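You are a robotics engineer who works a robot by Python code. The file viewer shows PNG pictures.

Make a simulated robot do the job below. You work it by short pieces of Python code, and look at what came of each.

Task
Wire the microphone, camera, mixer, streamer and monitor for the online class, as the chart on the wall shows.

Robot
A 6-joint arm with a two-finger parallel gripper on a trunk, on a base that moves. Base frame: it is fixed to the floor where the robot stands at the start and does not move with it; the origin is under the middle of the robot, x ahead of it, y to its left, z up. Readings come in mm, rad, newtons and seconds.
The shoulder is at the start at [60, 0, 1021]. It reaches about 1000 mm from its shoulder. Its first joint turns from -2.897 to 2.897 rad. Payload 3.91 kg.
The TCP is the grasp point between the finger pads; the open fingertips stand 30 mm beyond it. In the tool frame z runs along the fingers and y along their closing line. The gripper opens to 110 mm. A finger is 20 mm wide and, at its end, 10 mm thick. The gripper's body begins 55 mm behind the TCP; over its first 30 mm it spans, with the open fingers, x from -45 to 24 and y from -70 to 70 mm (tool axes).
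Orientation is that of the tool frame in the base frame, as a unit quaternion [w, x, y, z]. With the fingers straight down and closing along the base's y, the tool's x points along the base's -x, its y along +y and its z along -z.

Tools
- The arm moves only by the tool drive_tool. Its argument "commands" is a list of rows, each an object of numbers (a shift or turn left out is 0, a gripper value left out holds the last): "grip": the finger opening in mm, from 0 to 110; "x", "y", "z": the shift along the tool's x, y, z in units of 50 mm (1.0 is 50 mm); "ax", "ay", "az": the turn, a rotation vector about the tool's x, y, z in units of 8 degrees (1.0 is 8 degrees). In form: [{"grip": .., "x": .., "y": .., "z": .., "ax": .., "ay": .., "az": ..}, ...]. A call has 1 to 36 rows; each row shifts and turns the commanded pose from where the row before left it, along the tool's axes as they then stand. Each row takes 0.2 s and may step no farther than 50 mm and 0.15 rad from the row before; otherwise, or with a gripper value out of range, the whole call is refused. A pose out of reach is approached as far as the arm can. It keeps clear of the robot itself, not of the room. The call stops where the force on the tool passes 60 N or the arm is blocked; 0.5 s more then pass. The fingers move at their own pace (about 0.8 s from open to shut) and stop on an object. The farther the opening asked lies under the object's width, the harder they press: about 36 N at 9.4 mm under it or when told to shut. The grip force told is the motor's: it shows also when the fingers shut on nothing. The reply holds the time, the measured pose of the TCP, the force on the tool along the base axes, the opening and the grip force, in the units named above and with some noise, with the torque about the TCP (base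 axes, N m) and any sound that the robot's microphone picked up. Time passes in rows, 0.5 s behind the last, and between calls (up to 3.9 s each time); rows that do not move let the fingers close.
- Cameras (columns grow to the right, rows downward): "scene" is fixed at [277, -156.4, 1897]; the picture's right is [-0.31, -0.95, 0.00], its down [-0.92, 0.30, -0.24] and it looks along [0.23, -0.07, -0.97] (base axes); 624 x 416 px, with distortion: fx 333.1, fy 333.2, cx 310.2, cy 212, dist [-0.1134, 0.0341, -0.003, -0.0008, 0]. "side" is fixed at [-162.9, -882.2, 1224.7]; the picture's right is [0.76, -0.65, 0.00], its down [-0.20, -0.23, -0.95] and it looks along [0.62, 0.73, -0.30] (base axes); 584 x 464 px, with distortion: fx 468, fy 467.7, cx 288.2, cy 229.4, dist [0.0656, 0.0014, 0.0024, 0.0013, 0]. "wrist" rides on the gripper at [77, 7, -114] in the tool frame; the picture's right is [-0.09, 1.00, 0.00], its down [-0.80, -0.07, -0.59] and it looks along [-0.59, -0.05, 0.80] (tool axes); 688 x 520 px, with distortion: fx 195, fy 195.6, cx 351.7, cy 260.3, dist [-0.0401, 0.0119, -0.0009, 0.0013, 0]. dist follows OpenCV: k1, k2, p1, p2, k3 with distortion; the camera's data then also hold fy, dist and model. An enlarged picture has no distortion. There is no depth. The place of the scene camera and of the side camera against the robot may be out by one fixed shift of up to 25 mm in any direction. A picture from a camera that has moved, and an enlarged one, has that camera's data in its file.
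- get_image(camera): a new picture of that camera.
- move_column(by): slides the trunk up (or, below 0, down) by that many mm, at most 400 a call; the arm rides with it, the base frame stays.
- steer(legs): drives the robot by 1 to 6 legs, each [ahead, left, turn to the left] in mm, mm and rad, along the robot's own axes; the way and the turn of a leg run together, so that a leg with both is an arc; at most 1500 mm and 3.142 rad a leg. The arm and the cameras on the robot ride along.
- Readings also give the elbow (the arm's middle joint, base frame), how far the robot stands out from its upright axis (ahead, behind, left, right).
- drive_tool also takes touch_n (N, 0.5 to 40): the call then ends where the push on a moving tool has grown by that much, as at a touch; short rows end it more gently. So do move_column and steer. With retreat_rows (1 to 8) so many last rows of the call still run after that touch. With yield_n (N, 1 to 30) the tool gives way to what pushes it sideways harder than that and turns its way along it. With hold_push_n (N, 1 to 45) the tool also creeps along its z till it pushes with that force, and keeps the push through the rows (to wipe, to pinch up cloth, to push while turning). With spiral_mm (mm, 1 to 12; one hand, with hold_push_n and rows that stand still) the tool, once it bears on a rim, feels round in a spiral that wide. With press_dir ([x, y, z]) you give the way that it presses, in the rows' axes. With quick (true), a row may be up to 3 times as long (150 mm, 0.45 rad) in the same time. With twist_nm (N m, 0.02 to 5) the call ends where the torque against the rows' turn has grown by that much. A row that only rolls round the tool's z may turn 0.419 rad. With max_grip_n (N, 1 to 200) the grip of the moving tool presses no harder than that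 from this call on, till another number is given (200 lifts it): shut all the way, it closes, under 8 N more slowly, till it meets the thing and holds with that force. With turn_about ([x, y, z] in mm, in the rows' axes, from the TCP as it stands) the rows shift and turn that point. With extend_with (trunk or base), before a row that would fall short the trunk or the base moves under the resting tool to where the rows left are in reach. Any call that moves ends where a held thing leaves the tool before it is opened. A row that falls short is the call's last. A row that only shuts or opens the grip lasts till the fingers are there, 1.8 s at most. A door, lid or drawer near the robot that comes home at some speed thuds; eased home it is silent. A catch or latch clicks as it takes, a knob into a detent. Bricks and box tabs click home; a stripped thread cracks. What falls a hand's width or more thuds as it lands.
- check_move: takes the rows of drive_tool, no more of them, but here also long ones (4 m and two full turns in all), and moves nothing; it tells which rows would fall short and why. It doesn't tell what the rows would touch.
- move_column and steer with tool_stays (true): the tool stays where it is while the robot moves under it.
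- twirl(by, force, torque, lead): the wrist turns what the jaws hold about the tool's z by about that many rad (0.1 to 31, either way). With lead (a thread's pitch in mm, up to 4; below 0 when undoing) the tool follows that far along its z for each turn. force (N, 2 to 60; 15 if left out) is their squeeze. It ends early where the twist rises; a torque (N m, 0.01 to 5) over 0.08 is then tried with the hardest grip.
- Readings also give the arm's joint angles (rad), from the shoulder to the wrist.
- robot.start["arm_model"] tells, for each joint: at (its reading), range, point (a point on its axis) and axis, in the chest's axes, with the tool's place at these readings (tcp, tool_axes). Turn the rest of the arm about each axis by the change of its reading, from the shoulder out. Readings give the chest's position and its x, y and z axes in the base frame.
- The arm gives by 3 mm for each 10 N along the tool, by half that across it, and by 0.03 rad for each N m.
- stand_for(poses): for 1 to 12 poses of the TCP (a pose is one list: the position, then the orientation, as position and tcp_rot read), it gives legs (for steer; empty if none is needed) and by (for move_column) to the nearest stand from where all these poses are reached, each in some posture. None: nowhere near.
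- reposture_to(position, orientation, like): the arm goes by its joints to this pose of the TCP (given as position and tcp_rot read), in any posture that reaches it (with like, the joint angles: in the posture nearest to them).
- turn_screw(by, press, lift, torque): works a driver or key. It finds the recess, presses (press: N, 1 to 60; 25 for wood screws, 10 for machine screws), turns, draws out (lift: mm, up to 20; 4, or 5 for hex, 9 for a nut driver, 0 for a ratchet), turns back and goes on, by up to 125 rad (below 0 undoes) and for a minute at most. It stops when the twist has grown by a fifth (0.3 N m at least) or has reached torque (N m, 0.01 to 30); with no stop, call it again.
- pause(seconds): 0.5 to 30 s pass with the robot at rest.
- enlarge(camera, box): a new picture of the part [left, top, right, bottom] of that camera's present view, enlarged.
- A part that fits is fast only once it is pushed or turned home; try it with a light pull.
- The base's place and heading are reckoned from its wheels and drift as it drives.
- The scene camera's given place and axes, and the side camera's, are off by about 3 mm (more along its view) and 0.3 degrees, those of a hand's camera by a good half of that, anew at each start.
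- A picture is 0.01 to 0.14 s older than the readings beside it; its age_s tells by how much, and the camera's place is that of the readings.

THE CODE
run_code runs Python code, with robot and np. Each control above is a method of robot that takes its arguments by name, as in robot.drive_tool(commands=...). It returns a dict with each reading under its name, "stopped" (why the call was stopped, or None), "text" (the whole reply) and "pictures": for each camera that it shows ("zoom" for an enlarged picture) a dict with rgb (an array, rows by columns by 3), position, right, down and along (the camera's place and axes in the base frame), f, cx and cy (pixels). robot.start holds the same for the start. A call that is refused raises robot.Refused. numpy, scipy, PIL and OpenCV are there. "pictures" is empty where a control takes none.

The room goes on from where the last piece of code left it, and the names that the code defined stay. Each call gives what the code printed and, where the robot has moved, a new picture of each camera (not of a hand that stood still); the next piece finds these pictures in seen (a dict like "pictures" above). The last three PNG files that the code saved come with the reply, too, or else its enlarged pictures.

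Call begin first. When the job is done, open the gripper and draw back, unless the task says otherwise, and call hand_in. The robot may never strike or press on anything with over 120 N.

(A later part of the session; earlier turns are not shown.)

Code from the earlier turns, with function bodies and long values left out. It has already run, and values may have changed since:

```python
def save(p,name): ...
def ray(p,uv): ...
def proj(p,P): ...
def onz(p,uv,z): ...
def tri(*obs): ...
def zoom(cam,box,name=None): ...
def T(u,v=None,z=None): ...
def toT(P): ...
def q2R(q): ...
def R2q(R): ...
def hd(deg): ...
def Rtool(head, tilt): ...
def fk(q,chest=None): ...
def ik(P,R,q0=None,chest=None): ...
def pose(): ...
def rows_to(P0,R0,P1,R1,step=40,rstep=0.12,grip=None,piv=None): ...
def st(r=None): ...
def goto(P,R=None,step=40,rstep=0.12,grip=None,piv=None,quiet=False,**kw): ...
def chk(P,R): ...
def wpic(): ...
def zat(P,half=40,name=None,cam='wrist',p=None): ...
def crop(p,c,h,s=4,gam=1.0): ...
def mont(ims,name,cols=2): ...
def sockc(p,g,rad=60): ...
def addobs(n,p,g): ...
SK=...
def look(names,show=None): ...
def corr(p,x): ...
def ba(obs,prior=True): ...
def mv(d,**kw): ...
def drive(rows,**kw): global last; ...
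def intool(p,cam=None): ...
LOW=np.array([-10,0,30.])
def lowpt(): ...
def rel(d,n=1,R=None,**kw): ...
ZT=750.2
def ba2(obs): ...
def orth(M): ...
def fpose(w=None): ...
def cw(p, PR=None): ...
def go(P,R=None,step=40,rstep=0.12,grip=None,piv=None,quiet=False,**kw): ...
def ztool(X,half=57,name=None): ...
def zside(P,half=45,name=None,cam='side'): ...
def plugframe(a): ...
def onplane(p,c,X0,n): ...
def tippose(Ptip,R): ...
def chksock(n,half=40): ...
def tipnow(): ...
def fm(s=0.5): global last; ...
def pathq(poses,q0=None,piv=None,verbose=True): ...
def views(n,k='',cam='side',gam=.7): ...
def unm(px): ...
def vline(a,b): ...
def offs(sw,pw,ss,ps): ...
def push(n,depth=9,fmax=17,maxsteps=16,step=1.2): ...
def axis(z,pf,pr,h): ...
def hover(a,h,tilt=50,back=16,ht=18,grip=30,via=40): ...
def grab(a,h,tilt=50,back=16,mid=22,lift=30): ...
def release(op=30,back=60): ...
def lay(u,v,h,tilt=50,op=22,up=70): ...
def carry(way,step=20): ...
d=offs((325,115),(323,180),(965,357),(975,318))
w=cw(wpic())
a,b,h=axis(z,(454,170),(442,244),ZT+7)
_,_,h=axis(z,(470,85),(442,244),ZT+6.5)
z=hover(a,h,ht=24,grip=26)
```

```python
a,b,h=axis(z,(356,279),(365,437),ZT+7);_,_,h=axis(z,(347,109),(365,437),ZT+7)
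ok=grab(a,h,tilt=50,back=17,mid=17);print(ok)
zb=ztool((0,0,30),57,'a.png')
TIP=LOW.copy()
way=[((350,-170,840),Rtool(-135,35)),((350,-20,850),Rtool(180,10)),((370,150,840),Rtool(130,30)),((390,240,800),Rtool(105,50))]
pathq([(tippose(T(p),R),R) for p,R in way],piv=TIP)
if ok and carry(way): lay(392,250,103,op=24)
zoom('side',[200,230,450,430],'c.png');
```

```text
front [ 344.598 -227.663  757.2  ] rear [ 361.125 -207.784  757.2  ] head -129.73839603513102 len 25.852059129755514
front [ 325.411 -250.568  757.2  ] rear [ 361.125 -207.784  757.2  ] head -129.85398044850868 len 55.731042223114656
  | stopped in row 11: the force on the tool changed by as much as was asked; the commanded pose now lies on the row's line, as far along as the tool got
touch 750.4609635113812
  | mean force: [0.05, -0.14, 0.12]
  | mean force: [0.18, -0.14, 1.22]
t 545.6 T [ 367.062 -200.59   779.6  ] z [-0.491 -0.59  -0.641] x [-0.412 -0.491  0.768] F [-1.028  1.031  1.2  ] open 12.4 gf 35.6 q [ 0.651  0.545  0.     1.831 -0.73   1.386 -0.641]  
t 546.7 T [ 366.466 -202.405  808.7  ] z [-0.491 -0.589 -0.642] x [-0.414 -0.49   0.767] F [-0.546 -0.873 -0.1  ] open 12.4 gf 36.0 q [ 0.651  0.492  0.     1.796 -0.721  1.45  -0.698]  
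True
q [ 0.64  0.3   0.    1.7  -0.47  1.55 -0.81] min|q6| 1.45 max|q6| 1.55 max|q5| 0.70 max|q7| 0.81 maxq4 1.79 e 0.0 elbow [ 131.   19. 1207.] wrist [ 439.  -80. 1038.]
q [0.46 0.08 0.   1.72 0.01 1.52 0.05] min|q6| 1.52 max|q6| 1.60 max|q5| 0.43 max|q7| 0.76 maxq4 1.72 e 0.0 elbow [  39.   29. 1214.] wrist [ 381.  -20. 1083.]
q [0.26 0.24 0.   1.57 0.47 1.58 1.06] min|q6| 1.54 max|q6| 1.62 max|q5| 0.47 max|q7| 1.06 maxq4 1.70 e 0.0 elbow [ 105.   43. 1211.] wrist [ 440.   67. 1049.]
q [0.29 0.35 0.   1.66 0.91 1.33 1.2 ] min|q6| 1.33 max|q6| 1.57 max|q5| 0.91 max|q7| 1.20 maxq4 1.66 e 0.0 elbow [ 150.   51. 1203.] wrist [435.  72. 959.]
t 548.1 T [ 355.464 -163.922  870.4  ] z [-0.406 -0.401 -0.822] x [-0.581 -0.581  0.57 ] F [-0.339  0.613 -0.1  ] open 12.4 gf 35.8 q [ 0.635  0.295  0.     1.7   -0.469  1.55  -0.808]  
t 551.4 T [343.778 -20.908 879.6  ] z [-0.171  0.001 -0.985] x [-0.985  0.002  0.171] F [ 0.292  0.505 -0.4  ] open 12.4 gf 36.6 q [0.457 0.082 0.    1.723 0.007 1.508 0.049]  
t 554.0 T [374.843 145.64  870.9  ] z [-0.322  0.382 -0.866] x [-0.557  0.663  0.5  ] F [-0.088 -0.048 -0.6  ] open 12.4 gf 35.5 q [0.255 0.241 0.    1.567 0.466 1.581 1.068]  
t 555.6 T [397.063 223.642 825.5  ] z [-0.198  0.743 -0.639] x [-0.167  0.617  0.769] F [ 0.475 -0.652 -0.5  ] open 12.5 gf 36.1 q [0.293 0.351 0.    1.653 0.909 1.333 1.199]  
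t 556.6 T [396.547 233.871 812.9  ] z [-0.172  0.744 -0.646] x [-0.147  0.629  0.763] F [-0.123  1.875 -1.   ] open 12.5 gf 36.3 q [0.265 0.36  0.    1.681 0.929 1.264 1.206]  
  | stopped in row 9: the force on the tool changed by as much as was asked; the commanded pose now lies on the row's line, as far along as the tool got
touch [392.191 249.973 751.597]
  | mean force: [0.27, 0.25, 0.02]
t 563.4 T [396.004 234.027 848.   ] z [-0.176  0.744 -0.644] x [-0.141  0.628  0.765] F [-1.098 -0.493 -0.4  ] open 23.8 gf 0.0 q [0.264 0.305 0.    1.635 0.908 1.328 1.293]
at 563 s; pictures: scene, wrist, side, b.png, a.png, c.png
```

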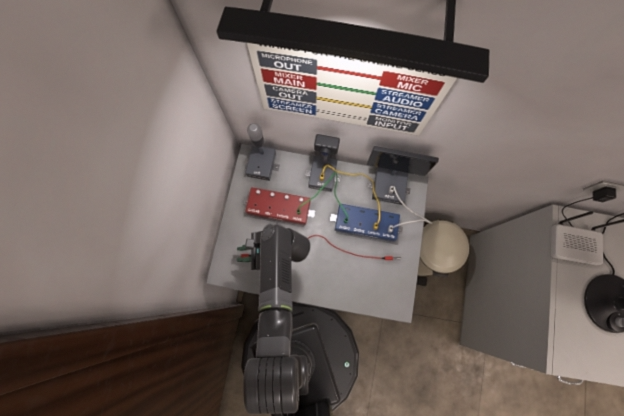

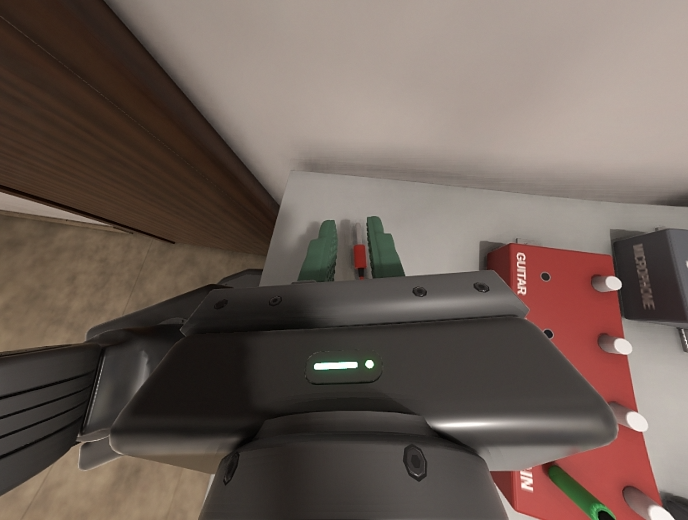

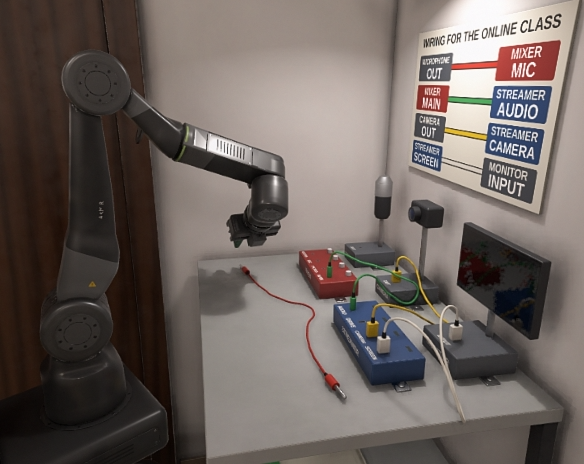

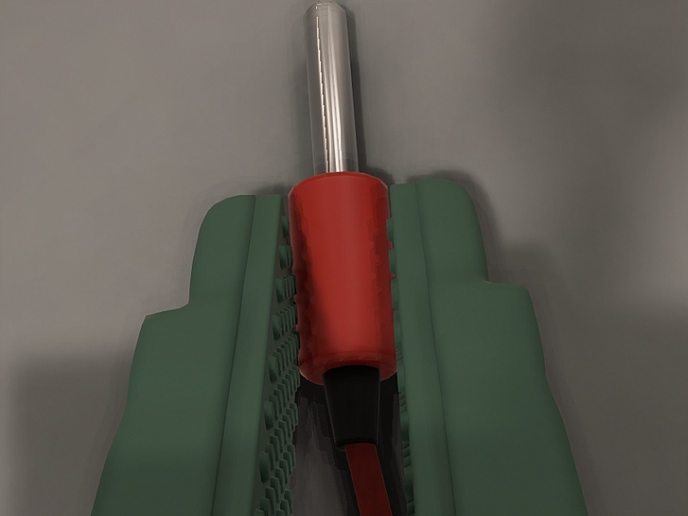

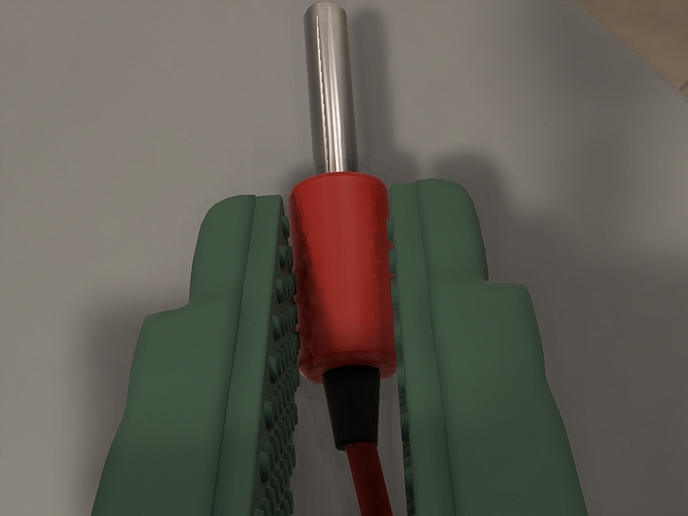

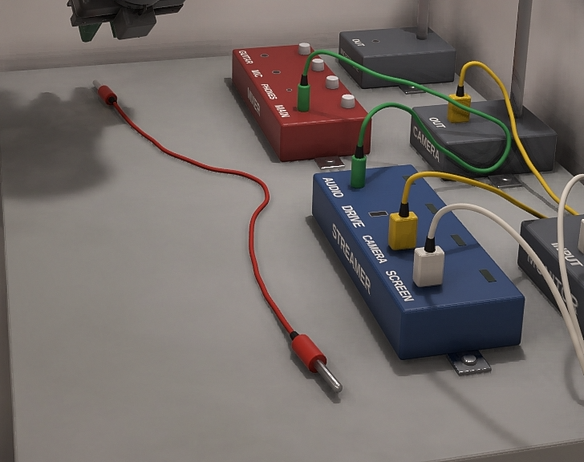

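```python
go(T(410,120,930),Rtool(150,10),quiet=True);go(T(420,-80,930),Rtool(-150,10),grip=50,quiet=True)
go(T(455,-190,880),Rtool(-85,36))
w=cw(wpic());z=cw(zat(T(470,-235,756),57,'a.png',p=w));
```

```text
t 570.7 T [ 456.468 -190.332  878.8  ] z [ 0.049 -0.587 -0.808] x [ 0.068 -0.805  0.589] F [-0.398 -0.106 -0.1  ] open 50.6 gf 0.1 q [ 0.63   0.304  0.     1.705 -0.702  1.101 -1.461]
at 571 s; pictures: scene, wrist, side, a.png
```

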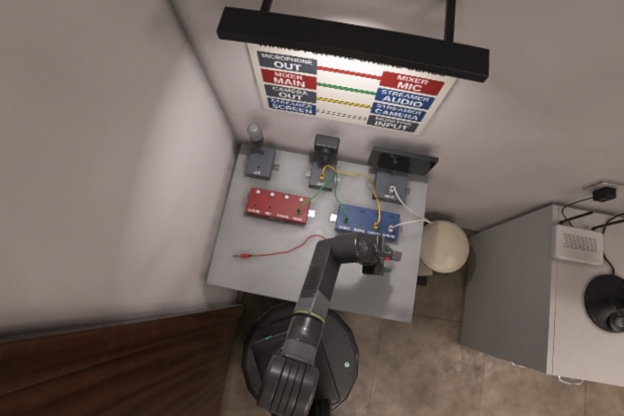

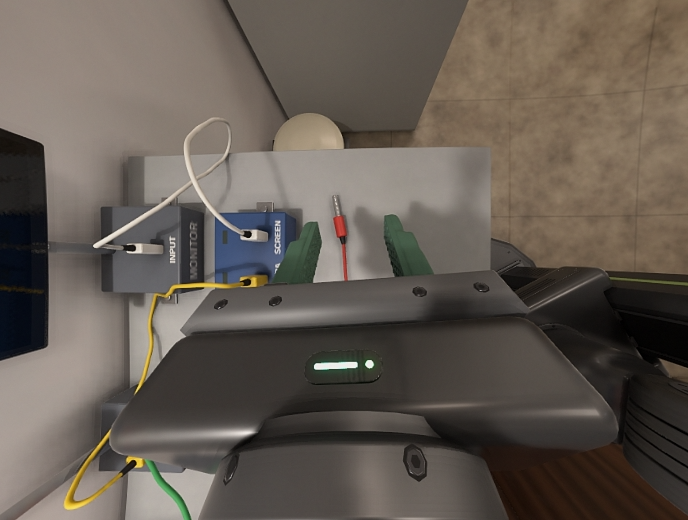

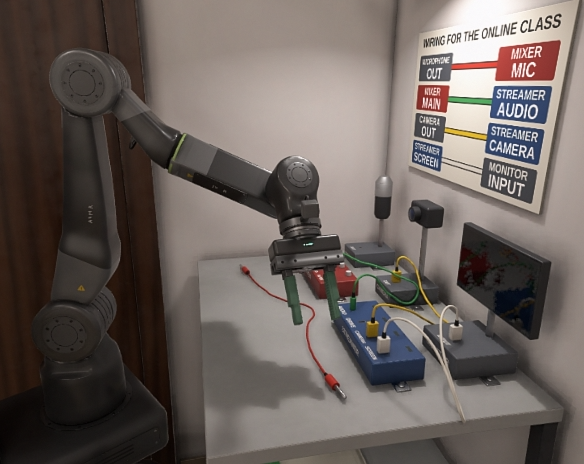

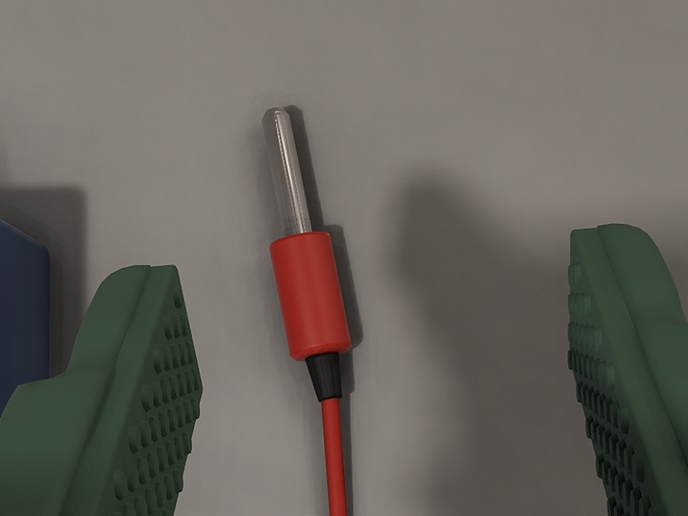

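```python
a,b,h=axis(z,(300,240),(321,351),ZT+7);_,_,h=axis(z,(275,107),(321,351),ZT+7)
z=hover(a,h,ht=24,grip=26)
zs=zside(T(a[0],a[1]-5,757),30,'b.png')
```

```text
front [ 480.515 -239.257  757.2  ] rear [ 475.712 -214.476  757.2  ] head -79.03121118163168 len 25.241829819252693
front [ 486.234 -268.951  757.2  ] rear [ 475.712 -214.476  757.2  ] head -79.06807179874103 len 55.48201491838241
t 573.3 T [ 476.479 -205.433  800.1  ] z [ 0.148 -0.751 -0.643] x [ 0.122 -0.632  0.766] F [-0.438 -0.242  0.3  ] open 25.4 gf 0.0 q [ 0.653  0.457  0.     1.929 -1.232  0.874 -1.002]
at 573 s; pictures: scene, wrist, side, a.png, b.png
```

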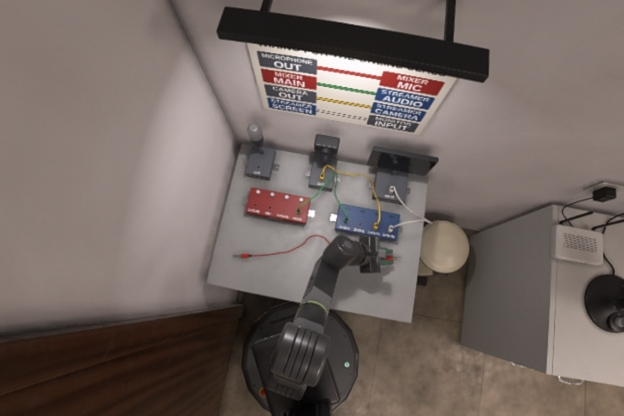

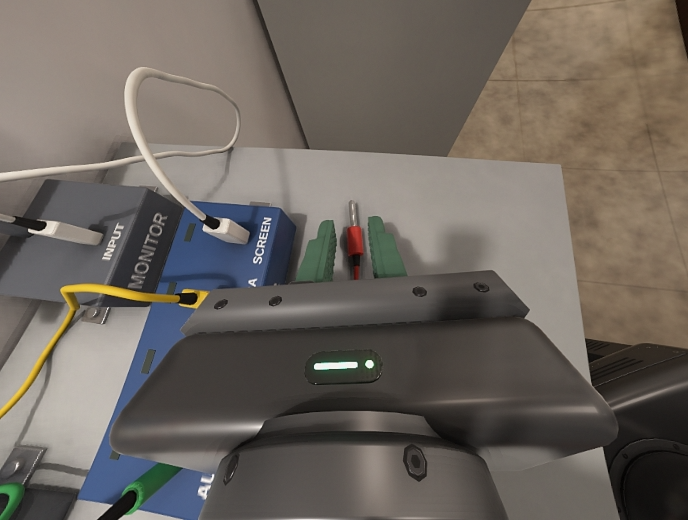

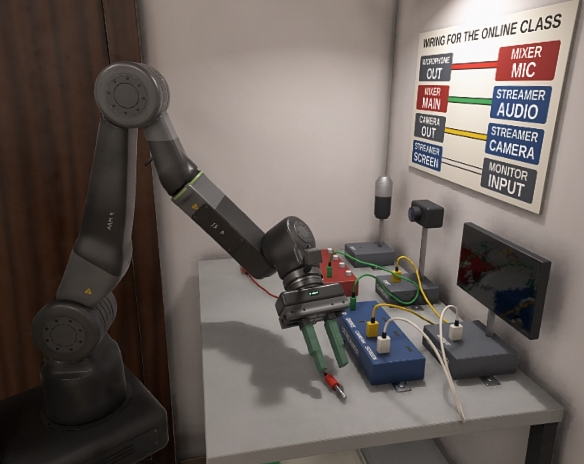

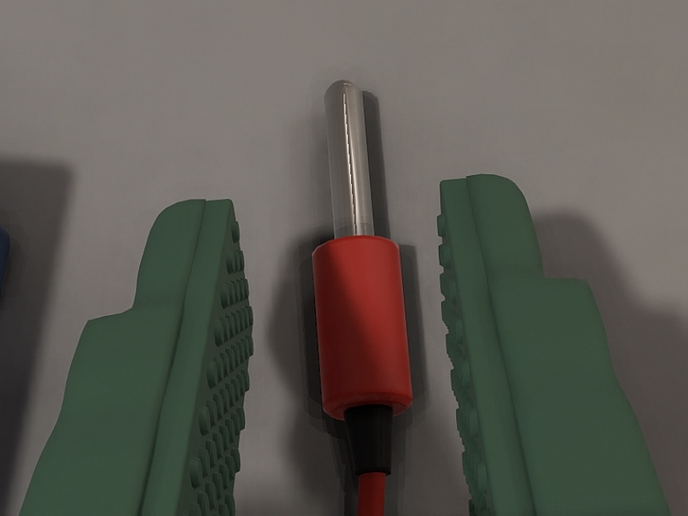

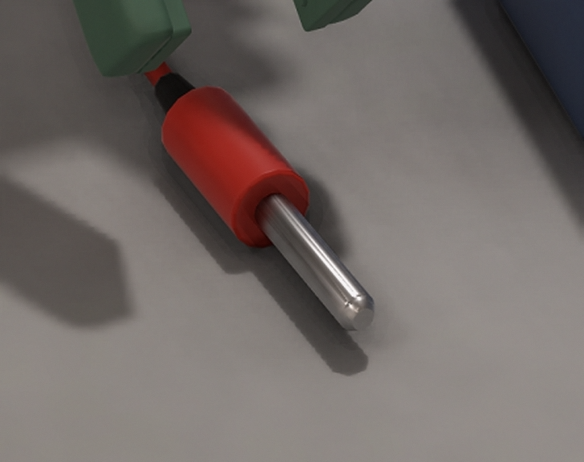

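```python
a,b,h=axis(z,(355.5,248),(367,404),ZT+7);_,_,h=axis(z,(341.5,80),(367,404),ZT+7)
ok=grab(a,h,tilt=50,back=17,mid=17);print(ok)
zb=ztool((8,0,38),57,'a.png')
```

```text
front [ 480.626 -239.531  757.2  ] rear [ 475.728 -214.271  757.2  ] head -79.0274863944377 len 25.72980042301917
front [ 486.554 -268.713  757.2  ] rear [ 475.728 -214.271  757.2  ] head -78.75350259757276 len 55.50763066889652
  | stopped in row 7: the force on the tool changed by as much as was asked; the commanded pose now lies on the row's line, as far along as the tool got
touch 750.5816108267983
  | mean force: [0.39, -0.34, 0.87]
  | mean force: [0.54, -0.76, 2.42]
t 578.7 T [ 475.609 -208.199  777.8  ] z [ 0.15  -0.751 -0.643] x [ 0.127 -0.63   0.766] F [ 0.357 -1.059  1.7  ] open 12.3 gf 35.5 q [ 0.67   0.499  0.     1.96  -1.306  0.836 -0.922]  
t 579.7 T [ 474.105 -207.546  808.9  ] z [ 0.15  -0.748 -0.647] x [ 0.128 -0.634  0.762] F [-0.281  0.302  0.3  ] open 12.3 gf 36.1 q [ 0.658  0.44   0.     1.923 -1.216  0.871 -1.038]  
True
at 580 s; pictures: scene, wrist, side, b.png, a.png
```

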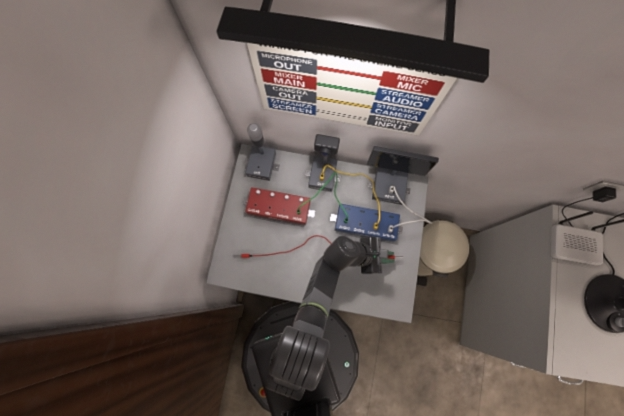

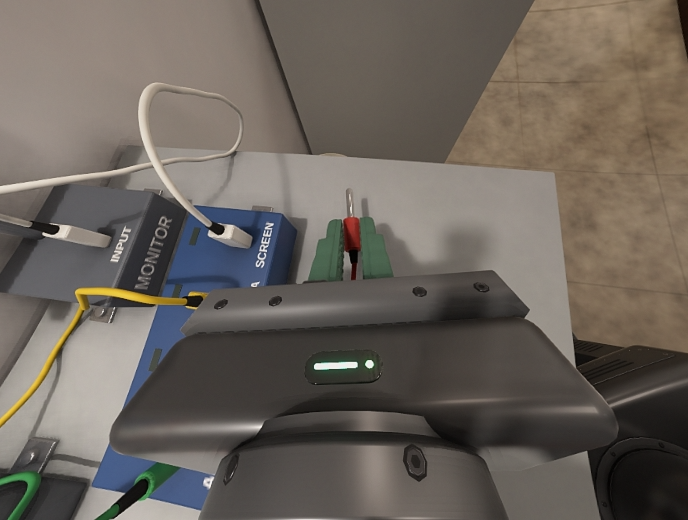

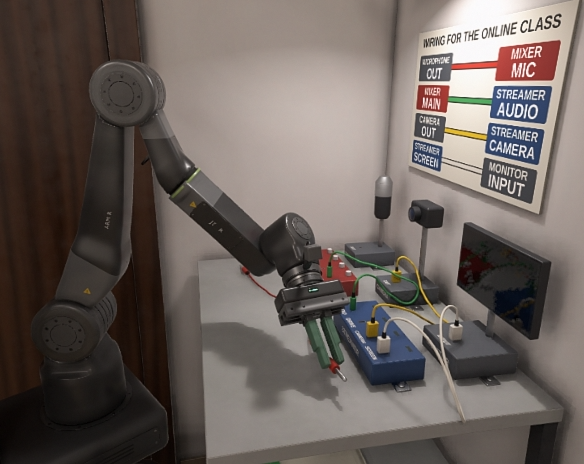

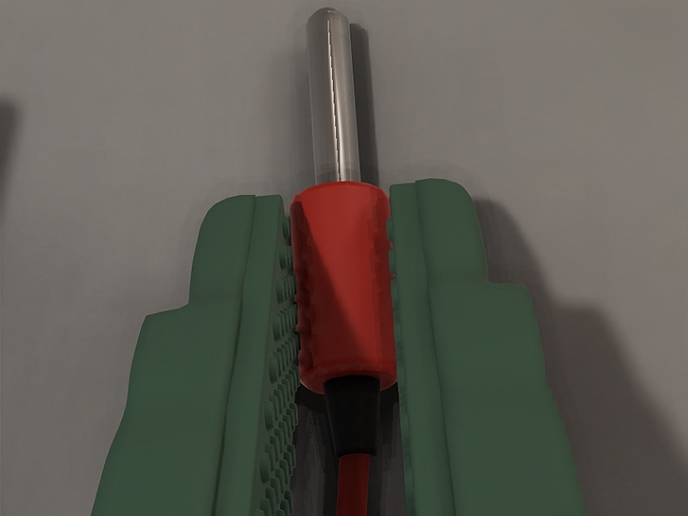

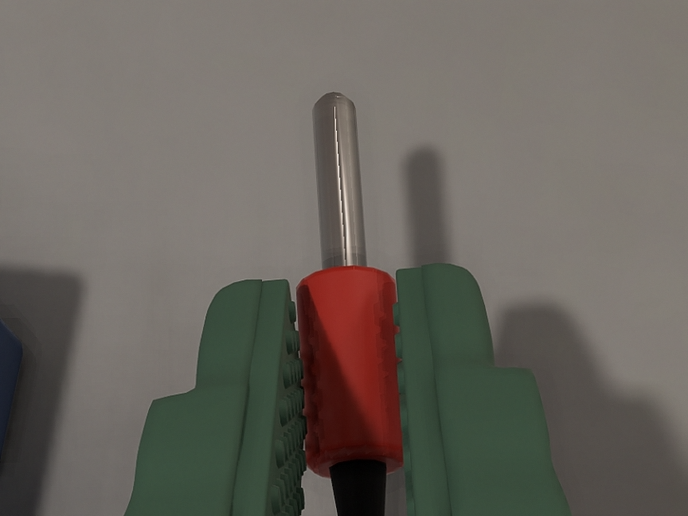

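```python
dT,nT=plugframe(50)
TIP=onplane(intool(zb),(333,93),LOW+6.4*nT,nT);print(TIP,(TIP-LOW)@dT)
R=Rtool(-150,-40)
way=[((440,-250,850),Rtool(-95,40)),((400,-50,870),Rtool(-140,5)),((440,170,870),Rtool(-150,-15)),((540,255,865),R),((660,268,840),R),(toT(SK['micout'])+[0,0,20],R)]
pathq([(tippose(T(p),R),R) for p,R in way]+[(tippose(SK['micout']-[0,0,30],R),R)],piv=TIP)
carry(way[:4])
zoom('side',[200,180,450,380],'b.png');
```

```text
[24.095  0.147 60.676] 45.41461858374124
q [ 0.61  0.33  0.    1.71 -0.76  1.21 -1.27] min|q6| 0.89 max|q6| 1.21 max|q5| 1.17 max|q7| 1.27 maxq4 1.91 e 0.0 elbow [ 144.   20. 1204.] wrist [ 457.  -62. 1038.]
q [ 0.47  0.18  0.    1.49 -0.05  1.54 -0.66] min|q6| 1.25 max|q6| 1.54 max|q5| 0.70 max|q7| 1.25 maxq4 1.68 e 0.0 elbow [  80.   31. 1214.] wrist [ 436.  -20. 1133.]
q [ 0.    0.13  0.    1.52  0.01  1.22 -0.02] min|q6| 1.22 max|q6| 1.53 max|q5| 0.04 max|q7| 0.62 maxq4 1.52 e 0.0 elbow [  59.   34. 1214.] wrist [ 401.  147. 1133.]
q [-0.06  0.21  0.    1.59 -0.04  0.64  0.07] min|q6| 0.64 max|q6| 1.19 max|q5| 0.04 max|q7| 0.07 maxq4 1.59 e 0.0 elbow [  87.   52. 1212.] wrist [ 408.  179. 1084.]
q [ 0.05  0.49  0.    1.29  0.07  0.67 -0.1 ] min|q6| 0.64 max|q6| 0.67 max|q5| 0.07 max|q7| 0.10 maxq4 1.57 e 0.0 elbow [ 193.   99. 1185.] wrist [ 528.  192. 1059.]
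q [ 0.08  0.6   0.    1.19  0.11  0.65 -0.16] min|q6| 0.65 max|q6| 0.67 max|q5| 0.11 max|q7| 0.16 maxq4 1.28 e 0.0 elbow [ 236.  113. 1165.] wrist [ 571.  193. 1030.]
q [ 0.08  0.65  0.    1.26  0.13  0.54 -0.18] min|q6| 0.54 max|q6| 0.65 max|q5| 0.13 max|q7| 0.18 maxq4 1.26 e 0.0 elbow [ 253.  120. 1154.] wrist [571. 193. 980.]
t 581.2 T [ 447.517 -193.569  879.5  ] z [-0.058 -0.641 -0.765] x [-0.066 -0.762  0.644] F [ 0.011  0.806 -0.7  ] open 12.3 gf 36.3 q [ 0.611  0.333  0.     1.702 -0.756  1.211 -1.271]  
t 584.6 T [422.928 -31.98  928.1  ] z [-0.065 -0.054 -0.996] x [-0.762 -0.642  0.084] F [-0.175 -0.097  0.2  ] open 12.3 gf 36.4 q [ 0.463  0.178  0.     1.485 -0.052  1.546 -0.651]  
t 588.4 T [447.925 173.839 934.   ] z [ 0.219  0.128 -0.967] x [-0.839 -0.482 -0.254] F [-0.815  0.235  0.5  ] open 12.3 gf 36.0 q [ 0.002  0.138  0.     1.518  0.005  1.227 -0.019]  
t 590.7 T [523.206 245.995 925.5  ] z [ 0.561  0.323 -0.762] x [-0.658 -0.384 -0.647] F [-0.486 -0.155 -1.   ] open 12.3 gf 35.9 q [-0.065  0.208  0.     1.597 -0.054  0.632  0.075]
at 591 s; pictures: scene, wrist, side, b.png
```

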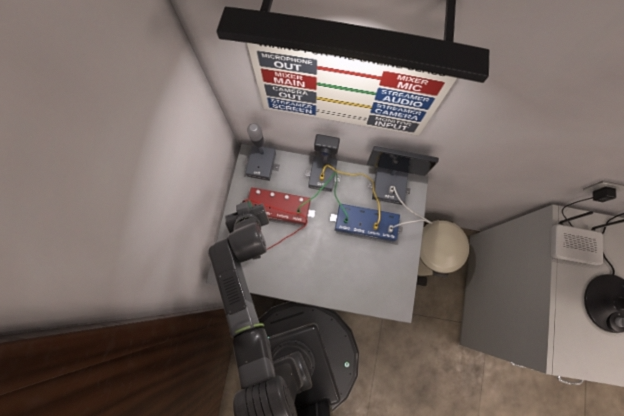

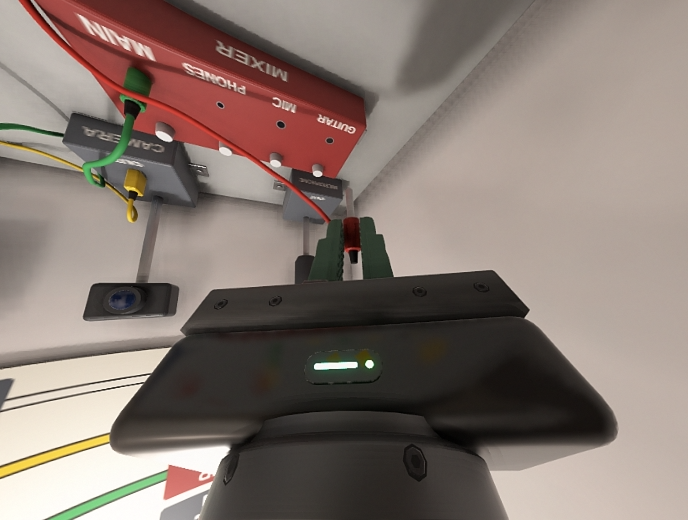

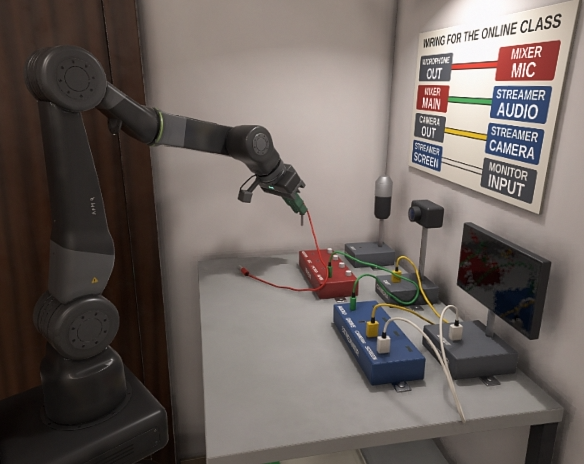

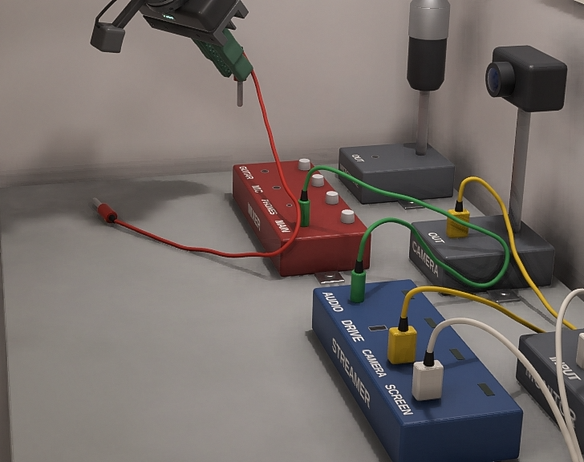

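```python
carry(way[4:])
go(tippose(SK['micout']+T(0,1,4),R),R,step=6,touch_n=4)
print(tipnow());views('micout');zoom('side',[220,180,450,360],'b.png');
```

```text
t 592.7 T [641.62  254.015 901.5  ] z [ 0.559  0.324 -0.763] x [-0.659 -0.386 -0.646] F [-0.028  0.67  -0.1  ] open 12.3 gf 36.5 q [ 0.051  0.482  0.     1.292  0.072  0.668 -0.113]  
t 594.6 T [686.446 259.955 874.2  ] z [ 0.55   0.32  -0.771] x [-0.673 -0.376 -0.636] F [-0.903  0.186  1.   ] open 12.3 gf 36.1 q [ 0.08   0.599  0.     1.18   0.105  0.675 -0.148]  
t 595.9 T [686.195 260.616 855.4  ] z [ 0.554  0.32  -0.769] x [-0.664 -0.387 -0.64 ] F [ 0.38   0.553 -0.7  ] open 12.3 gf 36.4 q [ 0.079  0.614  0.     1.215  0.106  0.621 -0.166]  
[703.073 269.906 793.046]
at 596 s; pictures: scene, wrist, side, a.png, b.png
```

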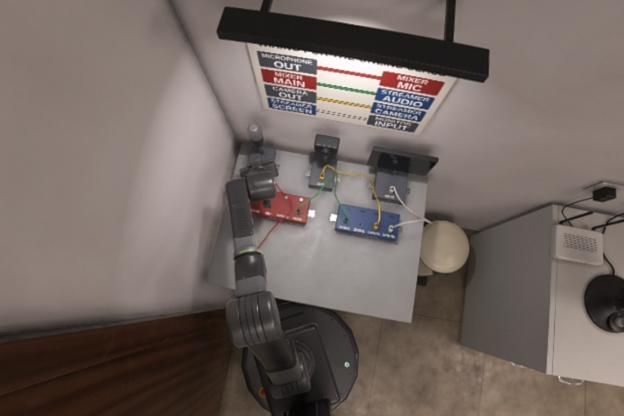

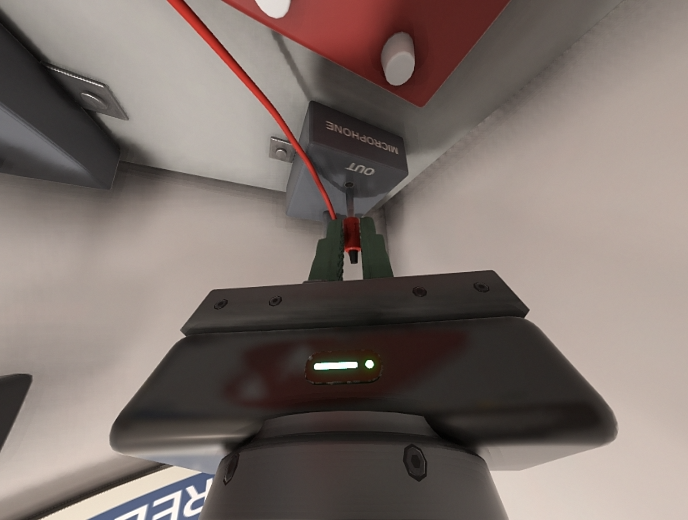

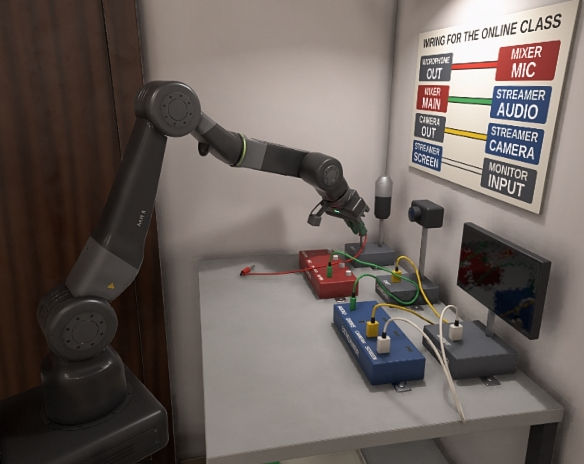

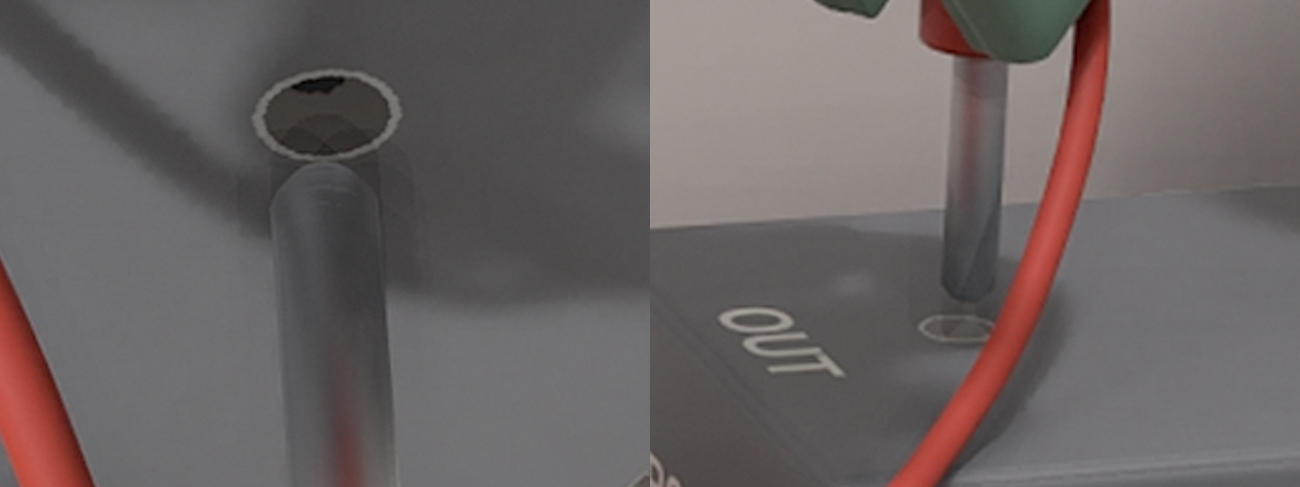

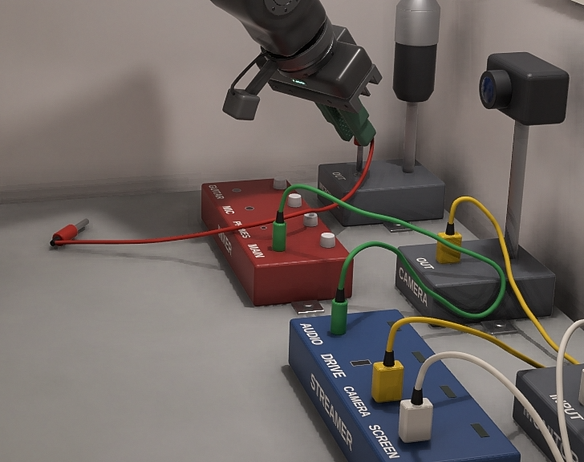

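```python
offs((326,205),(344,480),(967,285),(981,65))
d=offs((327,115),(326,205),(957,328),(967,285));rel(d)
print(tipnow());views('micout');
```

```text
move by [-0.444 -0.213  0.   ]
move by [-0.925 -0.035  0.   ]
[702.873 269.804 793.493]
at 596 s; pictures: scene, wrist, side, a.png
```

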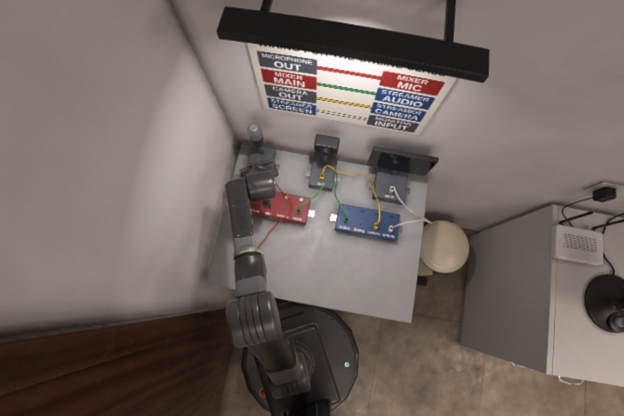

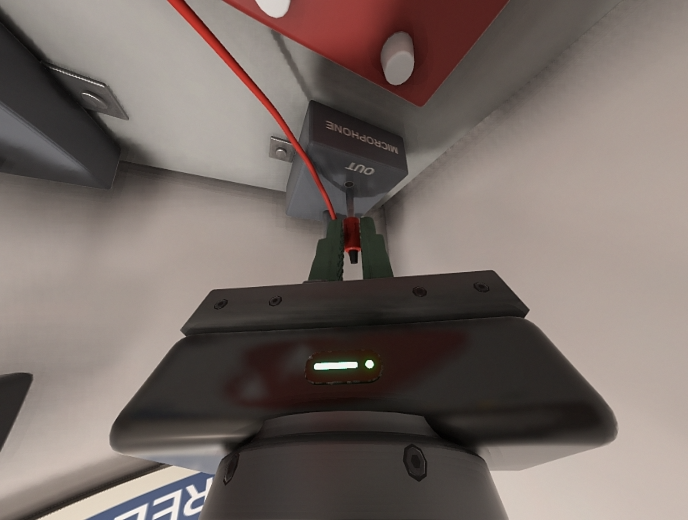

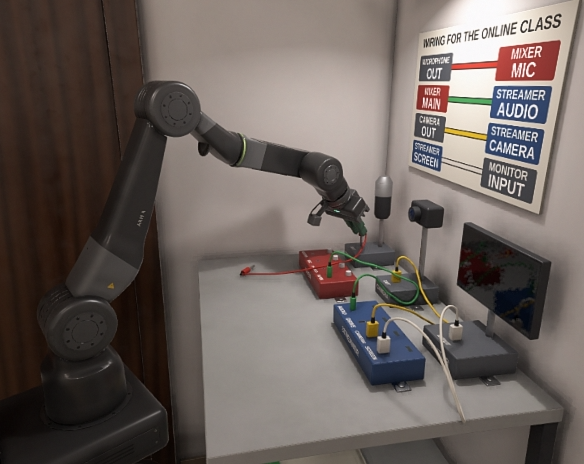

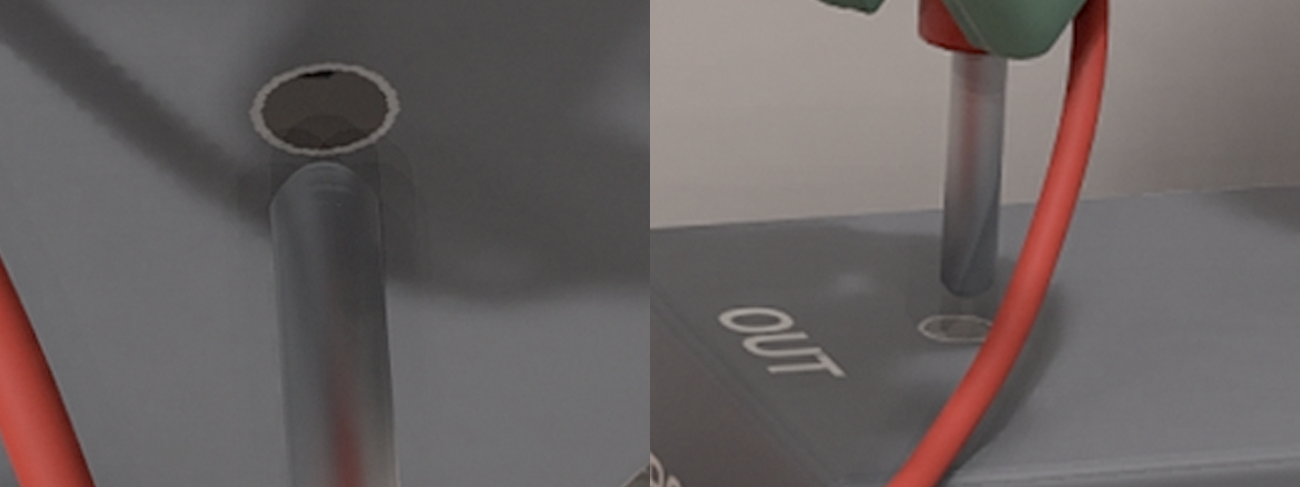

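```python
rel((-0.8,-0.15,-1))
rel((0,0,-10),20,touch_n=4);print(tipnow(),fm())
if tipnow()[2]<788.5:
    print(push('micout',maxsteps=14,step=2,fmax=13))
views('micout');
```

```text
[702.286 270.501 783.555] [-1.301  0.08  -0.2  ]
[702.392 270.061 781.559] [ 0.471 -2.711  1.2  ] [-0.12  -0.032 -0.05 ]
[702.053 269.422 779.059] [ 1.571 -1.188  1.3  ] [-0.036 -0.1   -0.04 ]
[701.992 270.164 778.476] [ 1.212 -1.158  2.2  ] [ 0.023 -0.124 -0.01 ]
[702.107 270.808 776.004] [1.059 0.357 1.5  ] [-0.014 -0.099 -0.03 ]
[702.401 270.273 773.58 ] [-1.37  -0.415  2.2  ] [-0.009 -0.005 -0.03 ]
[701.79  270.366 772.617] [-1.43  -1.134  2.3  ] [-0.004 -0.014  0.01 ]
[702.482 270.022 771.725] [-2.264 -0.452  4.3  ] [ 0.015 -0.049  0.01 ]
[702.638 270.413 770.831] [-2.372 -1.084  7.   ] [ 0.033 -0.039  0.03 ]
[702.519 270.767 770.55 ] [-0.538 -2.126  8.2  ] [-0.02  -0.171 -0.05 ]
[702.324 270.556 770.023] [-1.432 -2.163 10.5  ] [-0.023 -0.082 -0.02 ]
[702.657 269.802 765.762] [-2.284 -1.035  7.3  ] [ 0.025 -0.066  0.03 ]
[702.317 270.268 764.036] [-1.437  0.119  9.   ] [ 0.023 -0.021  0.   ]
[702.213 270.437 762.014] [-3.012 -0.752  8.5  ] [ 0.064 -0.033 -0.01 ]
  | heard: snap
[702.731 270.166 759.266] [ 0.804 -1.041  7.9  ] [ 0.123 -0.16  -0.04 ]
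True
at 619 s; pictures: scene, wrist, side, a.png
```

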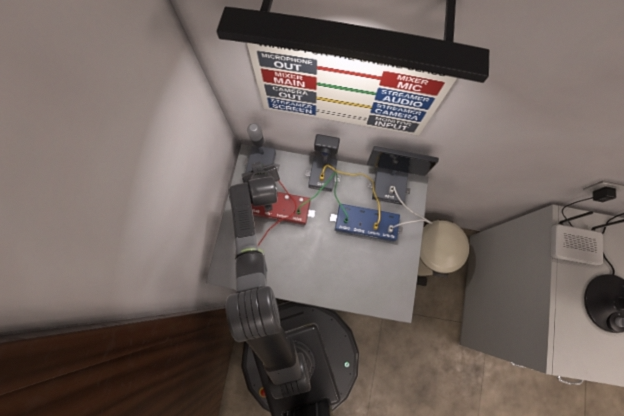

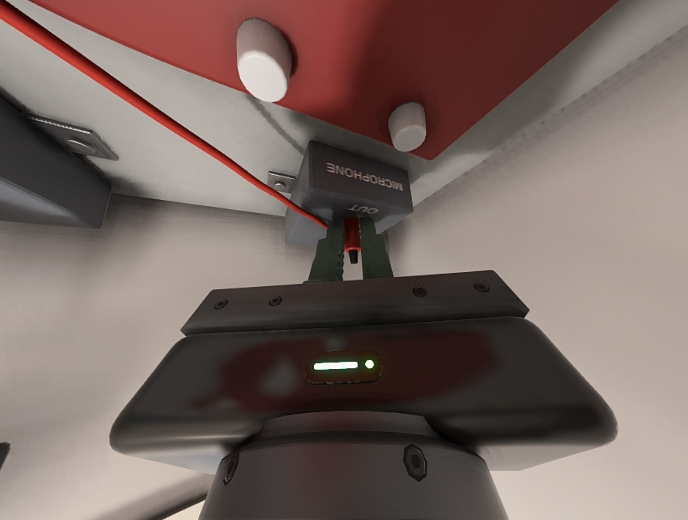

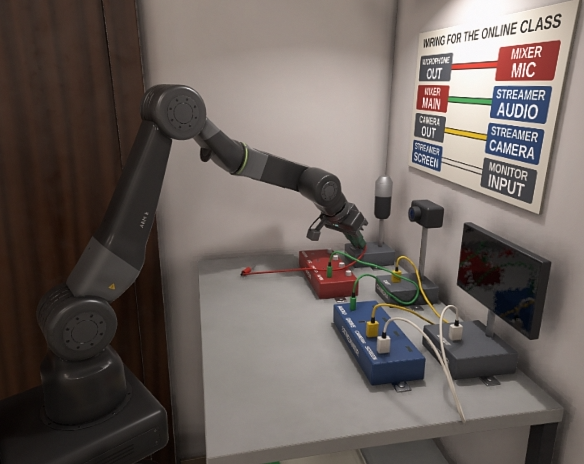

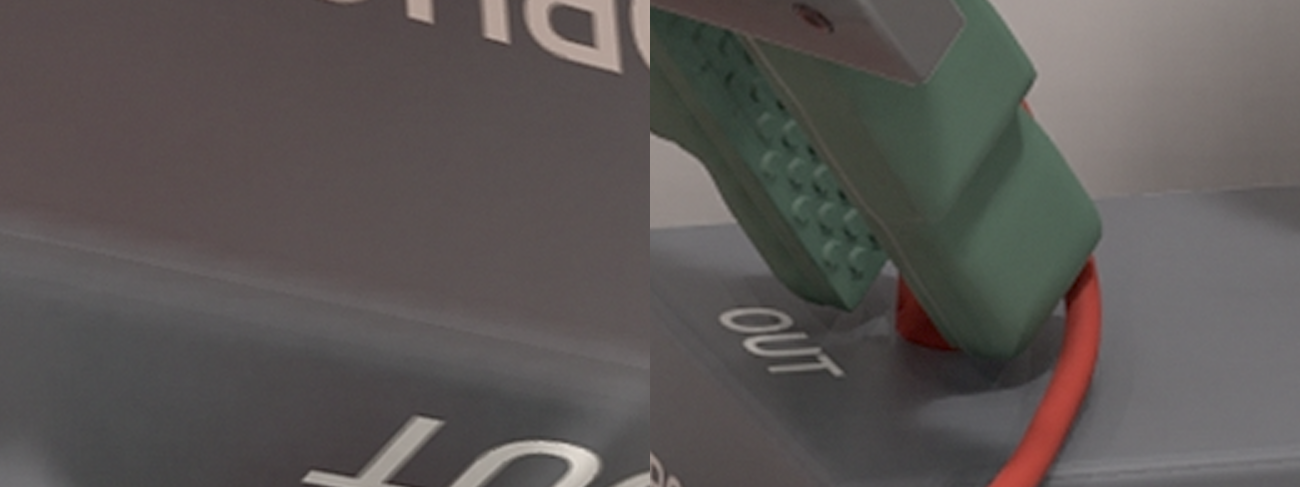

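```python
push('micout',maxsteps=6,step=1.2,fmax=16)
release(24,70)
rel((-20,-10,50),2)
go(T(480,180,950),Rtool(180,0),grip=70)
w=cw(wpic());zoom('side',[220,180,450,360],'b.png');zoom('scene',[215,130,345,290],'a.png');
```

```text
[702.733 270.165 759.267] [ 0.62  -0.914  7.8  ] [ 0.082 -0.149  0.02 ]
[702.744 270.599 759.844] [ 0.685 -2.478 12.   ] [ 0.107 -0.215 -0.04 ]
[702.796 270.573 759.788] [ 0.748  0.3   14.3  ] [ 0.132 -0.259  0.   ]
[702.71  270.607 759.539] [ 1.255  1.037 15.   ] [ 0.198 -0.233 -0.07 ]
[703.173 270.915 759.565] [ 1.057 -0.672 18.9  ] [ 0.18  -0.243 -0.05 ]
[ 0.283  0.728 10.4  ]
[-2.139 -1.298  6.7  ]
[ 0.97  -0.721  3.4  ]
  | mean force: [-0.44, 0.31, 3.06]
t 631.2 T [645.036 236.477 872.4  ] z [ 0.559  0.324 -0.763] x [-0.66  -0.384 -0.646] F [0.216 1.262 0.1  ] open 23.7 gf 0.1 q [ 0.087  0.499  0.     1.34   0.122  0.604 -0.185]  
t 634.1 T [479.715 178.968 949.4  ] z [-0.001 -0.004 -1.   ] x [-1.     0.002  0.001] F [ 0.68  -0.195 -0.6  ] open 69.9 gf 0.0 q [ 0.019  0.319  0.     1.246 -0.005  1.578  0.489]
at 634 s; pictures: scene, wrist, side, b.png, a.png
```

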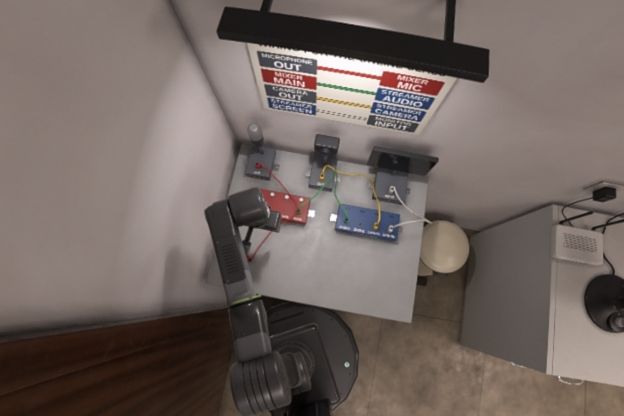

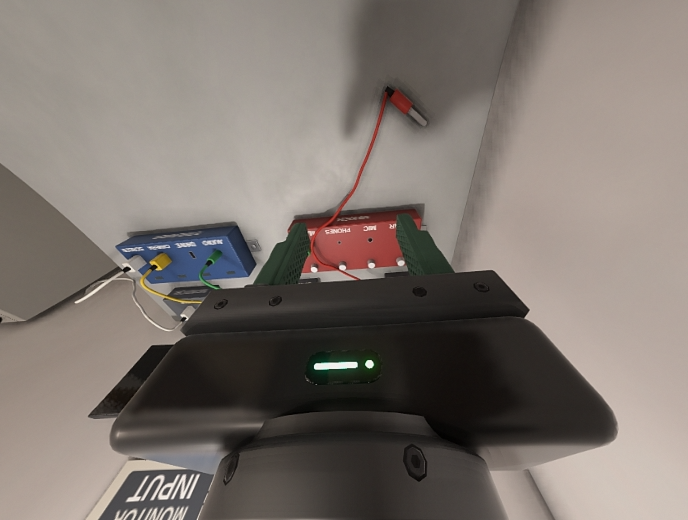

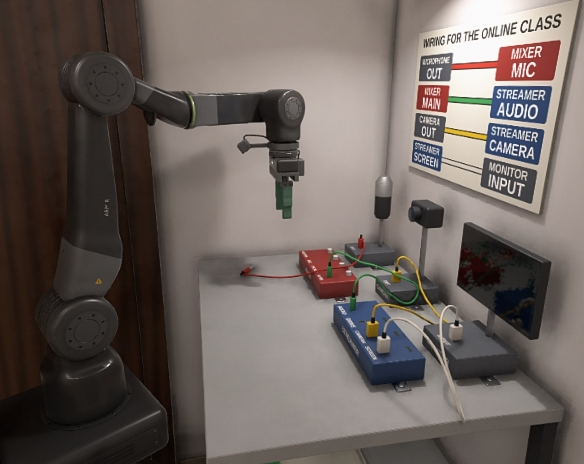

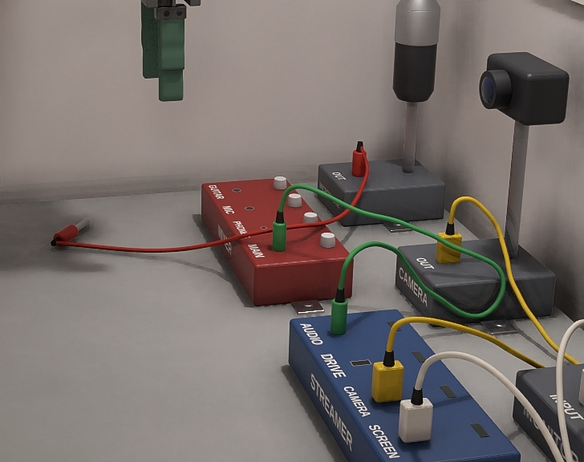

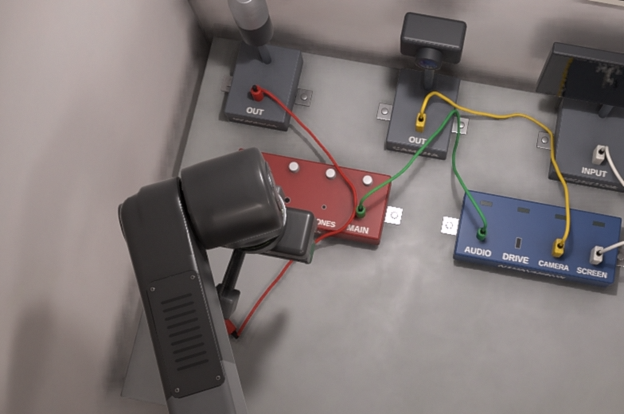

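```python
print(toT(onz(w,(400,100),757)),toT(onz(w,(425,124),757)),toT(onz(w,(388,90),757)))
go(T(420,170,890),Rtool(90,36),grip=70)
w=cw(wpic());z=cw(zat(T(400,235,756),57,'a.png',p=w));zside(SK['micout']+[0,0,25],25,'b.png');zat(SK['micout']+[0,0,25],57,'c.png',p=w);
```

```text
[393.057 246.846 757.   ] [420.775 280.321 757.   ] [382.17  232.084 757.   ]
t 637.9 T [421.319 172.149 889.9  ] z [ 0.001  0.591 -0.807] x [-0.003  0.807  0.591] F [0.127 0.184 0.3  ] open 69.9 gf 0.0 q [0.304 0.182 0.    1.581 0.644 1.297 1.616]
at 638 s; pictures: scene, wrist, side, a.png, b.png, c.png
```

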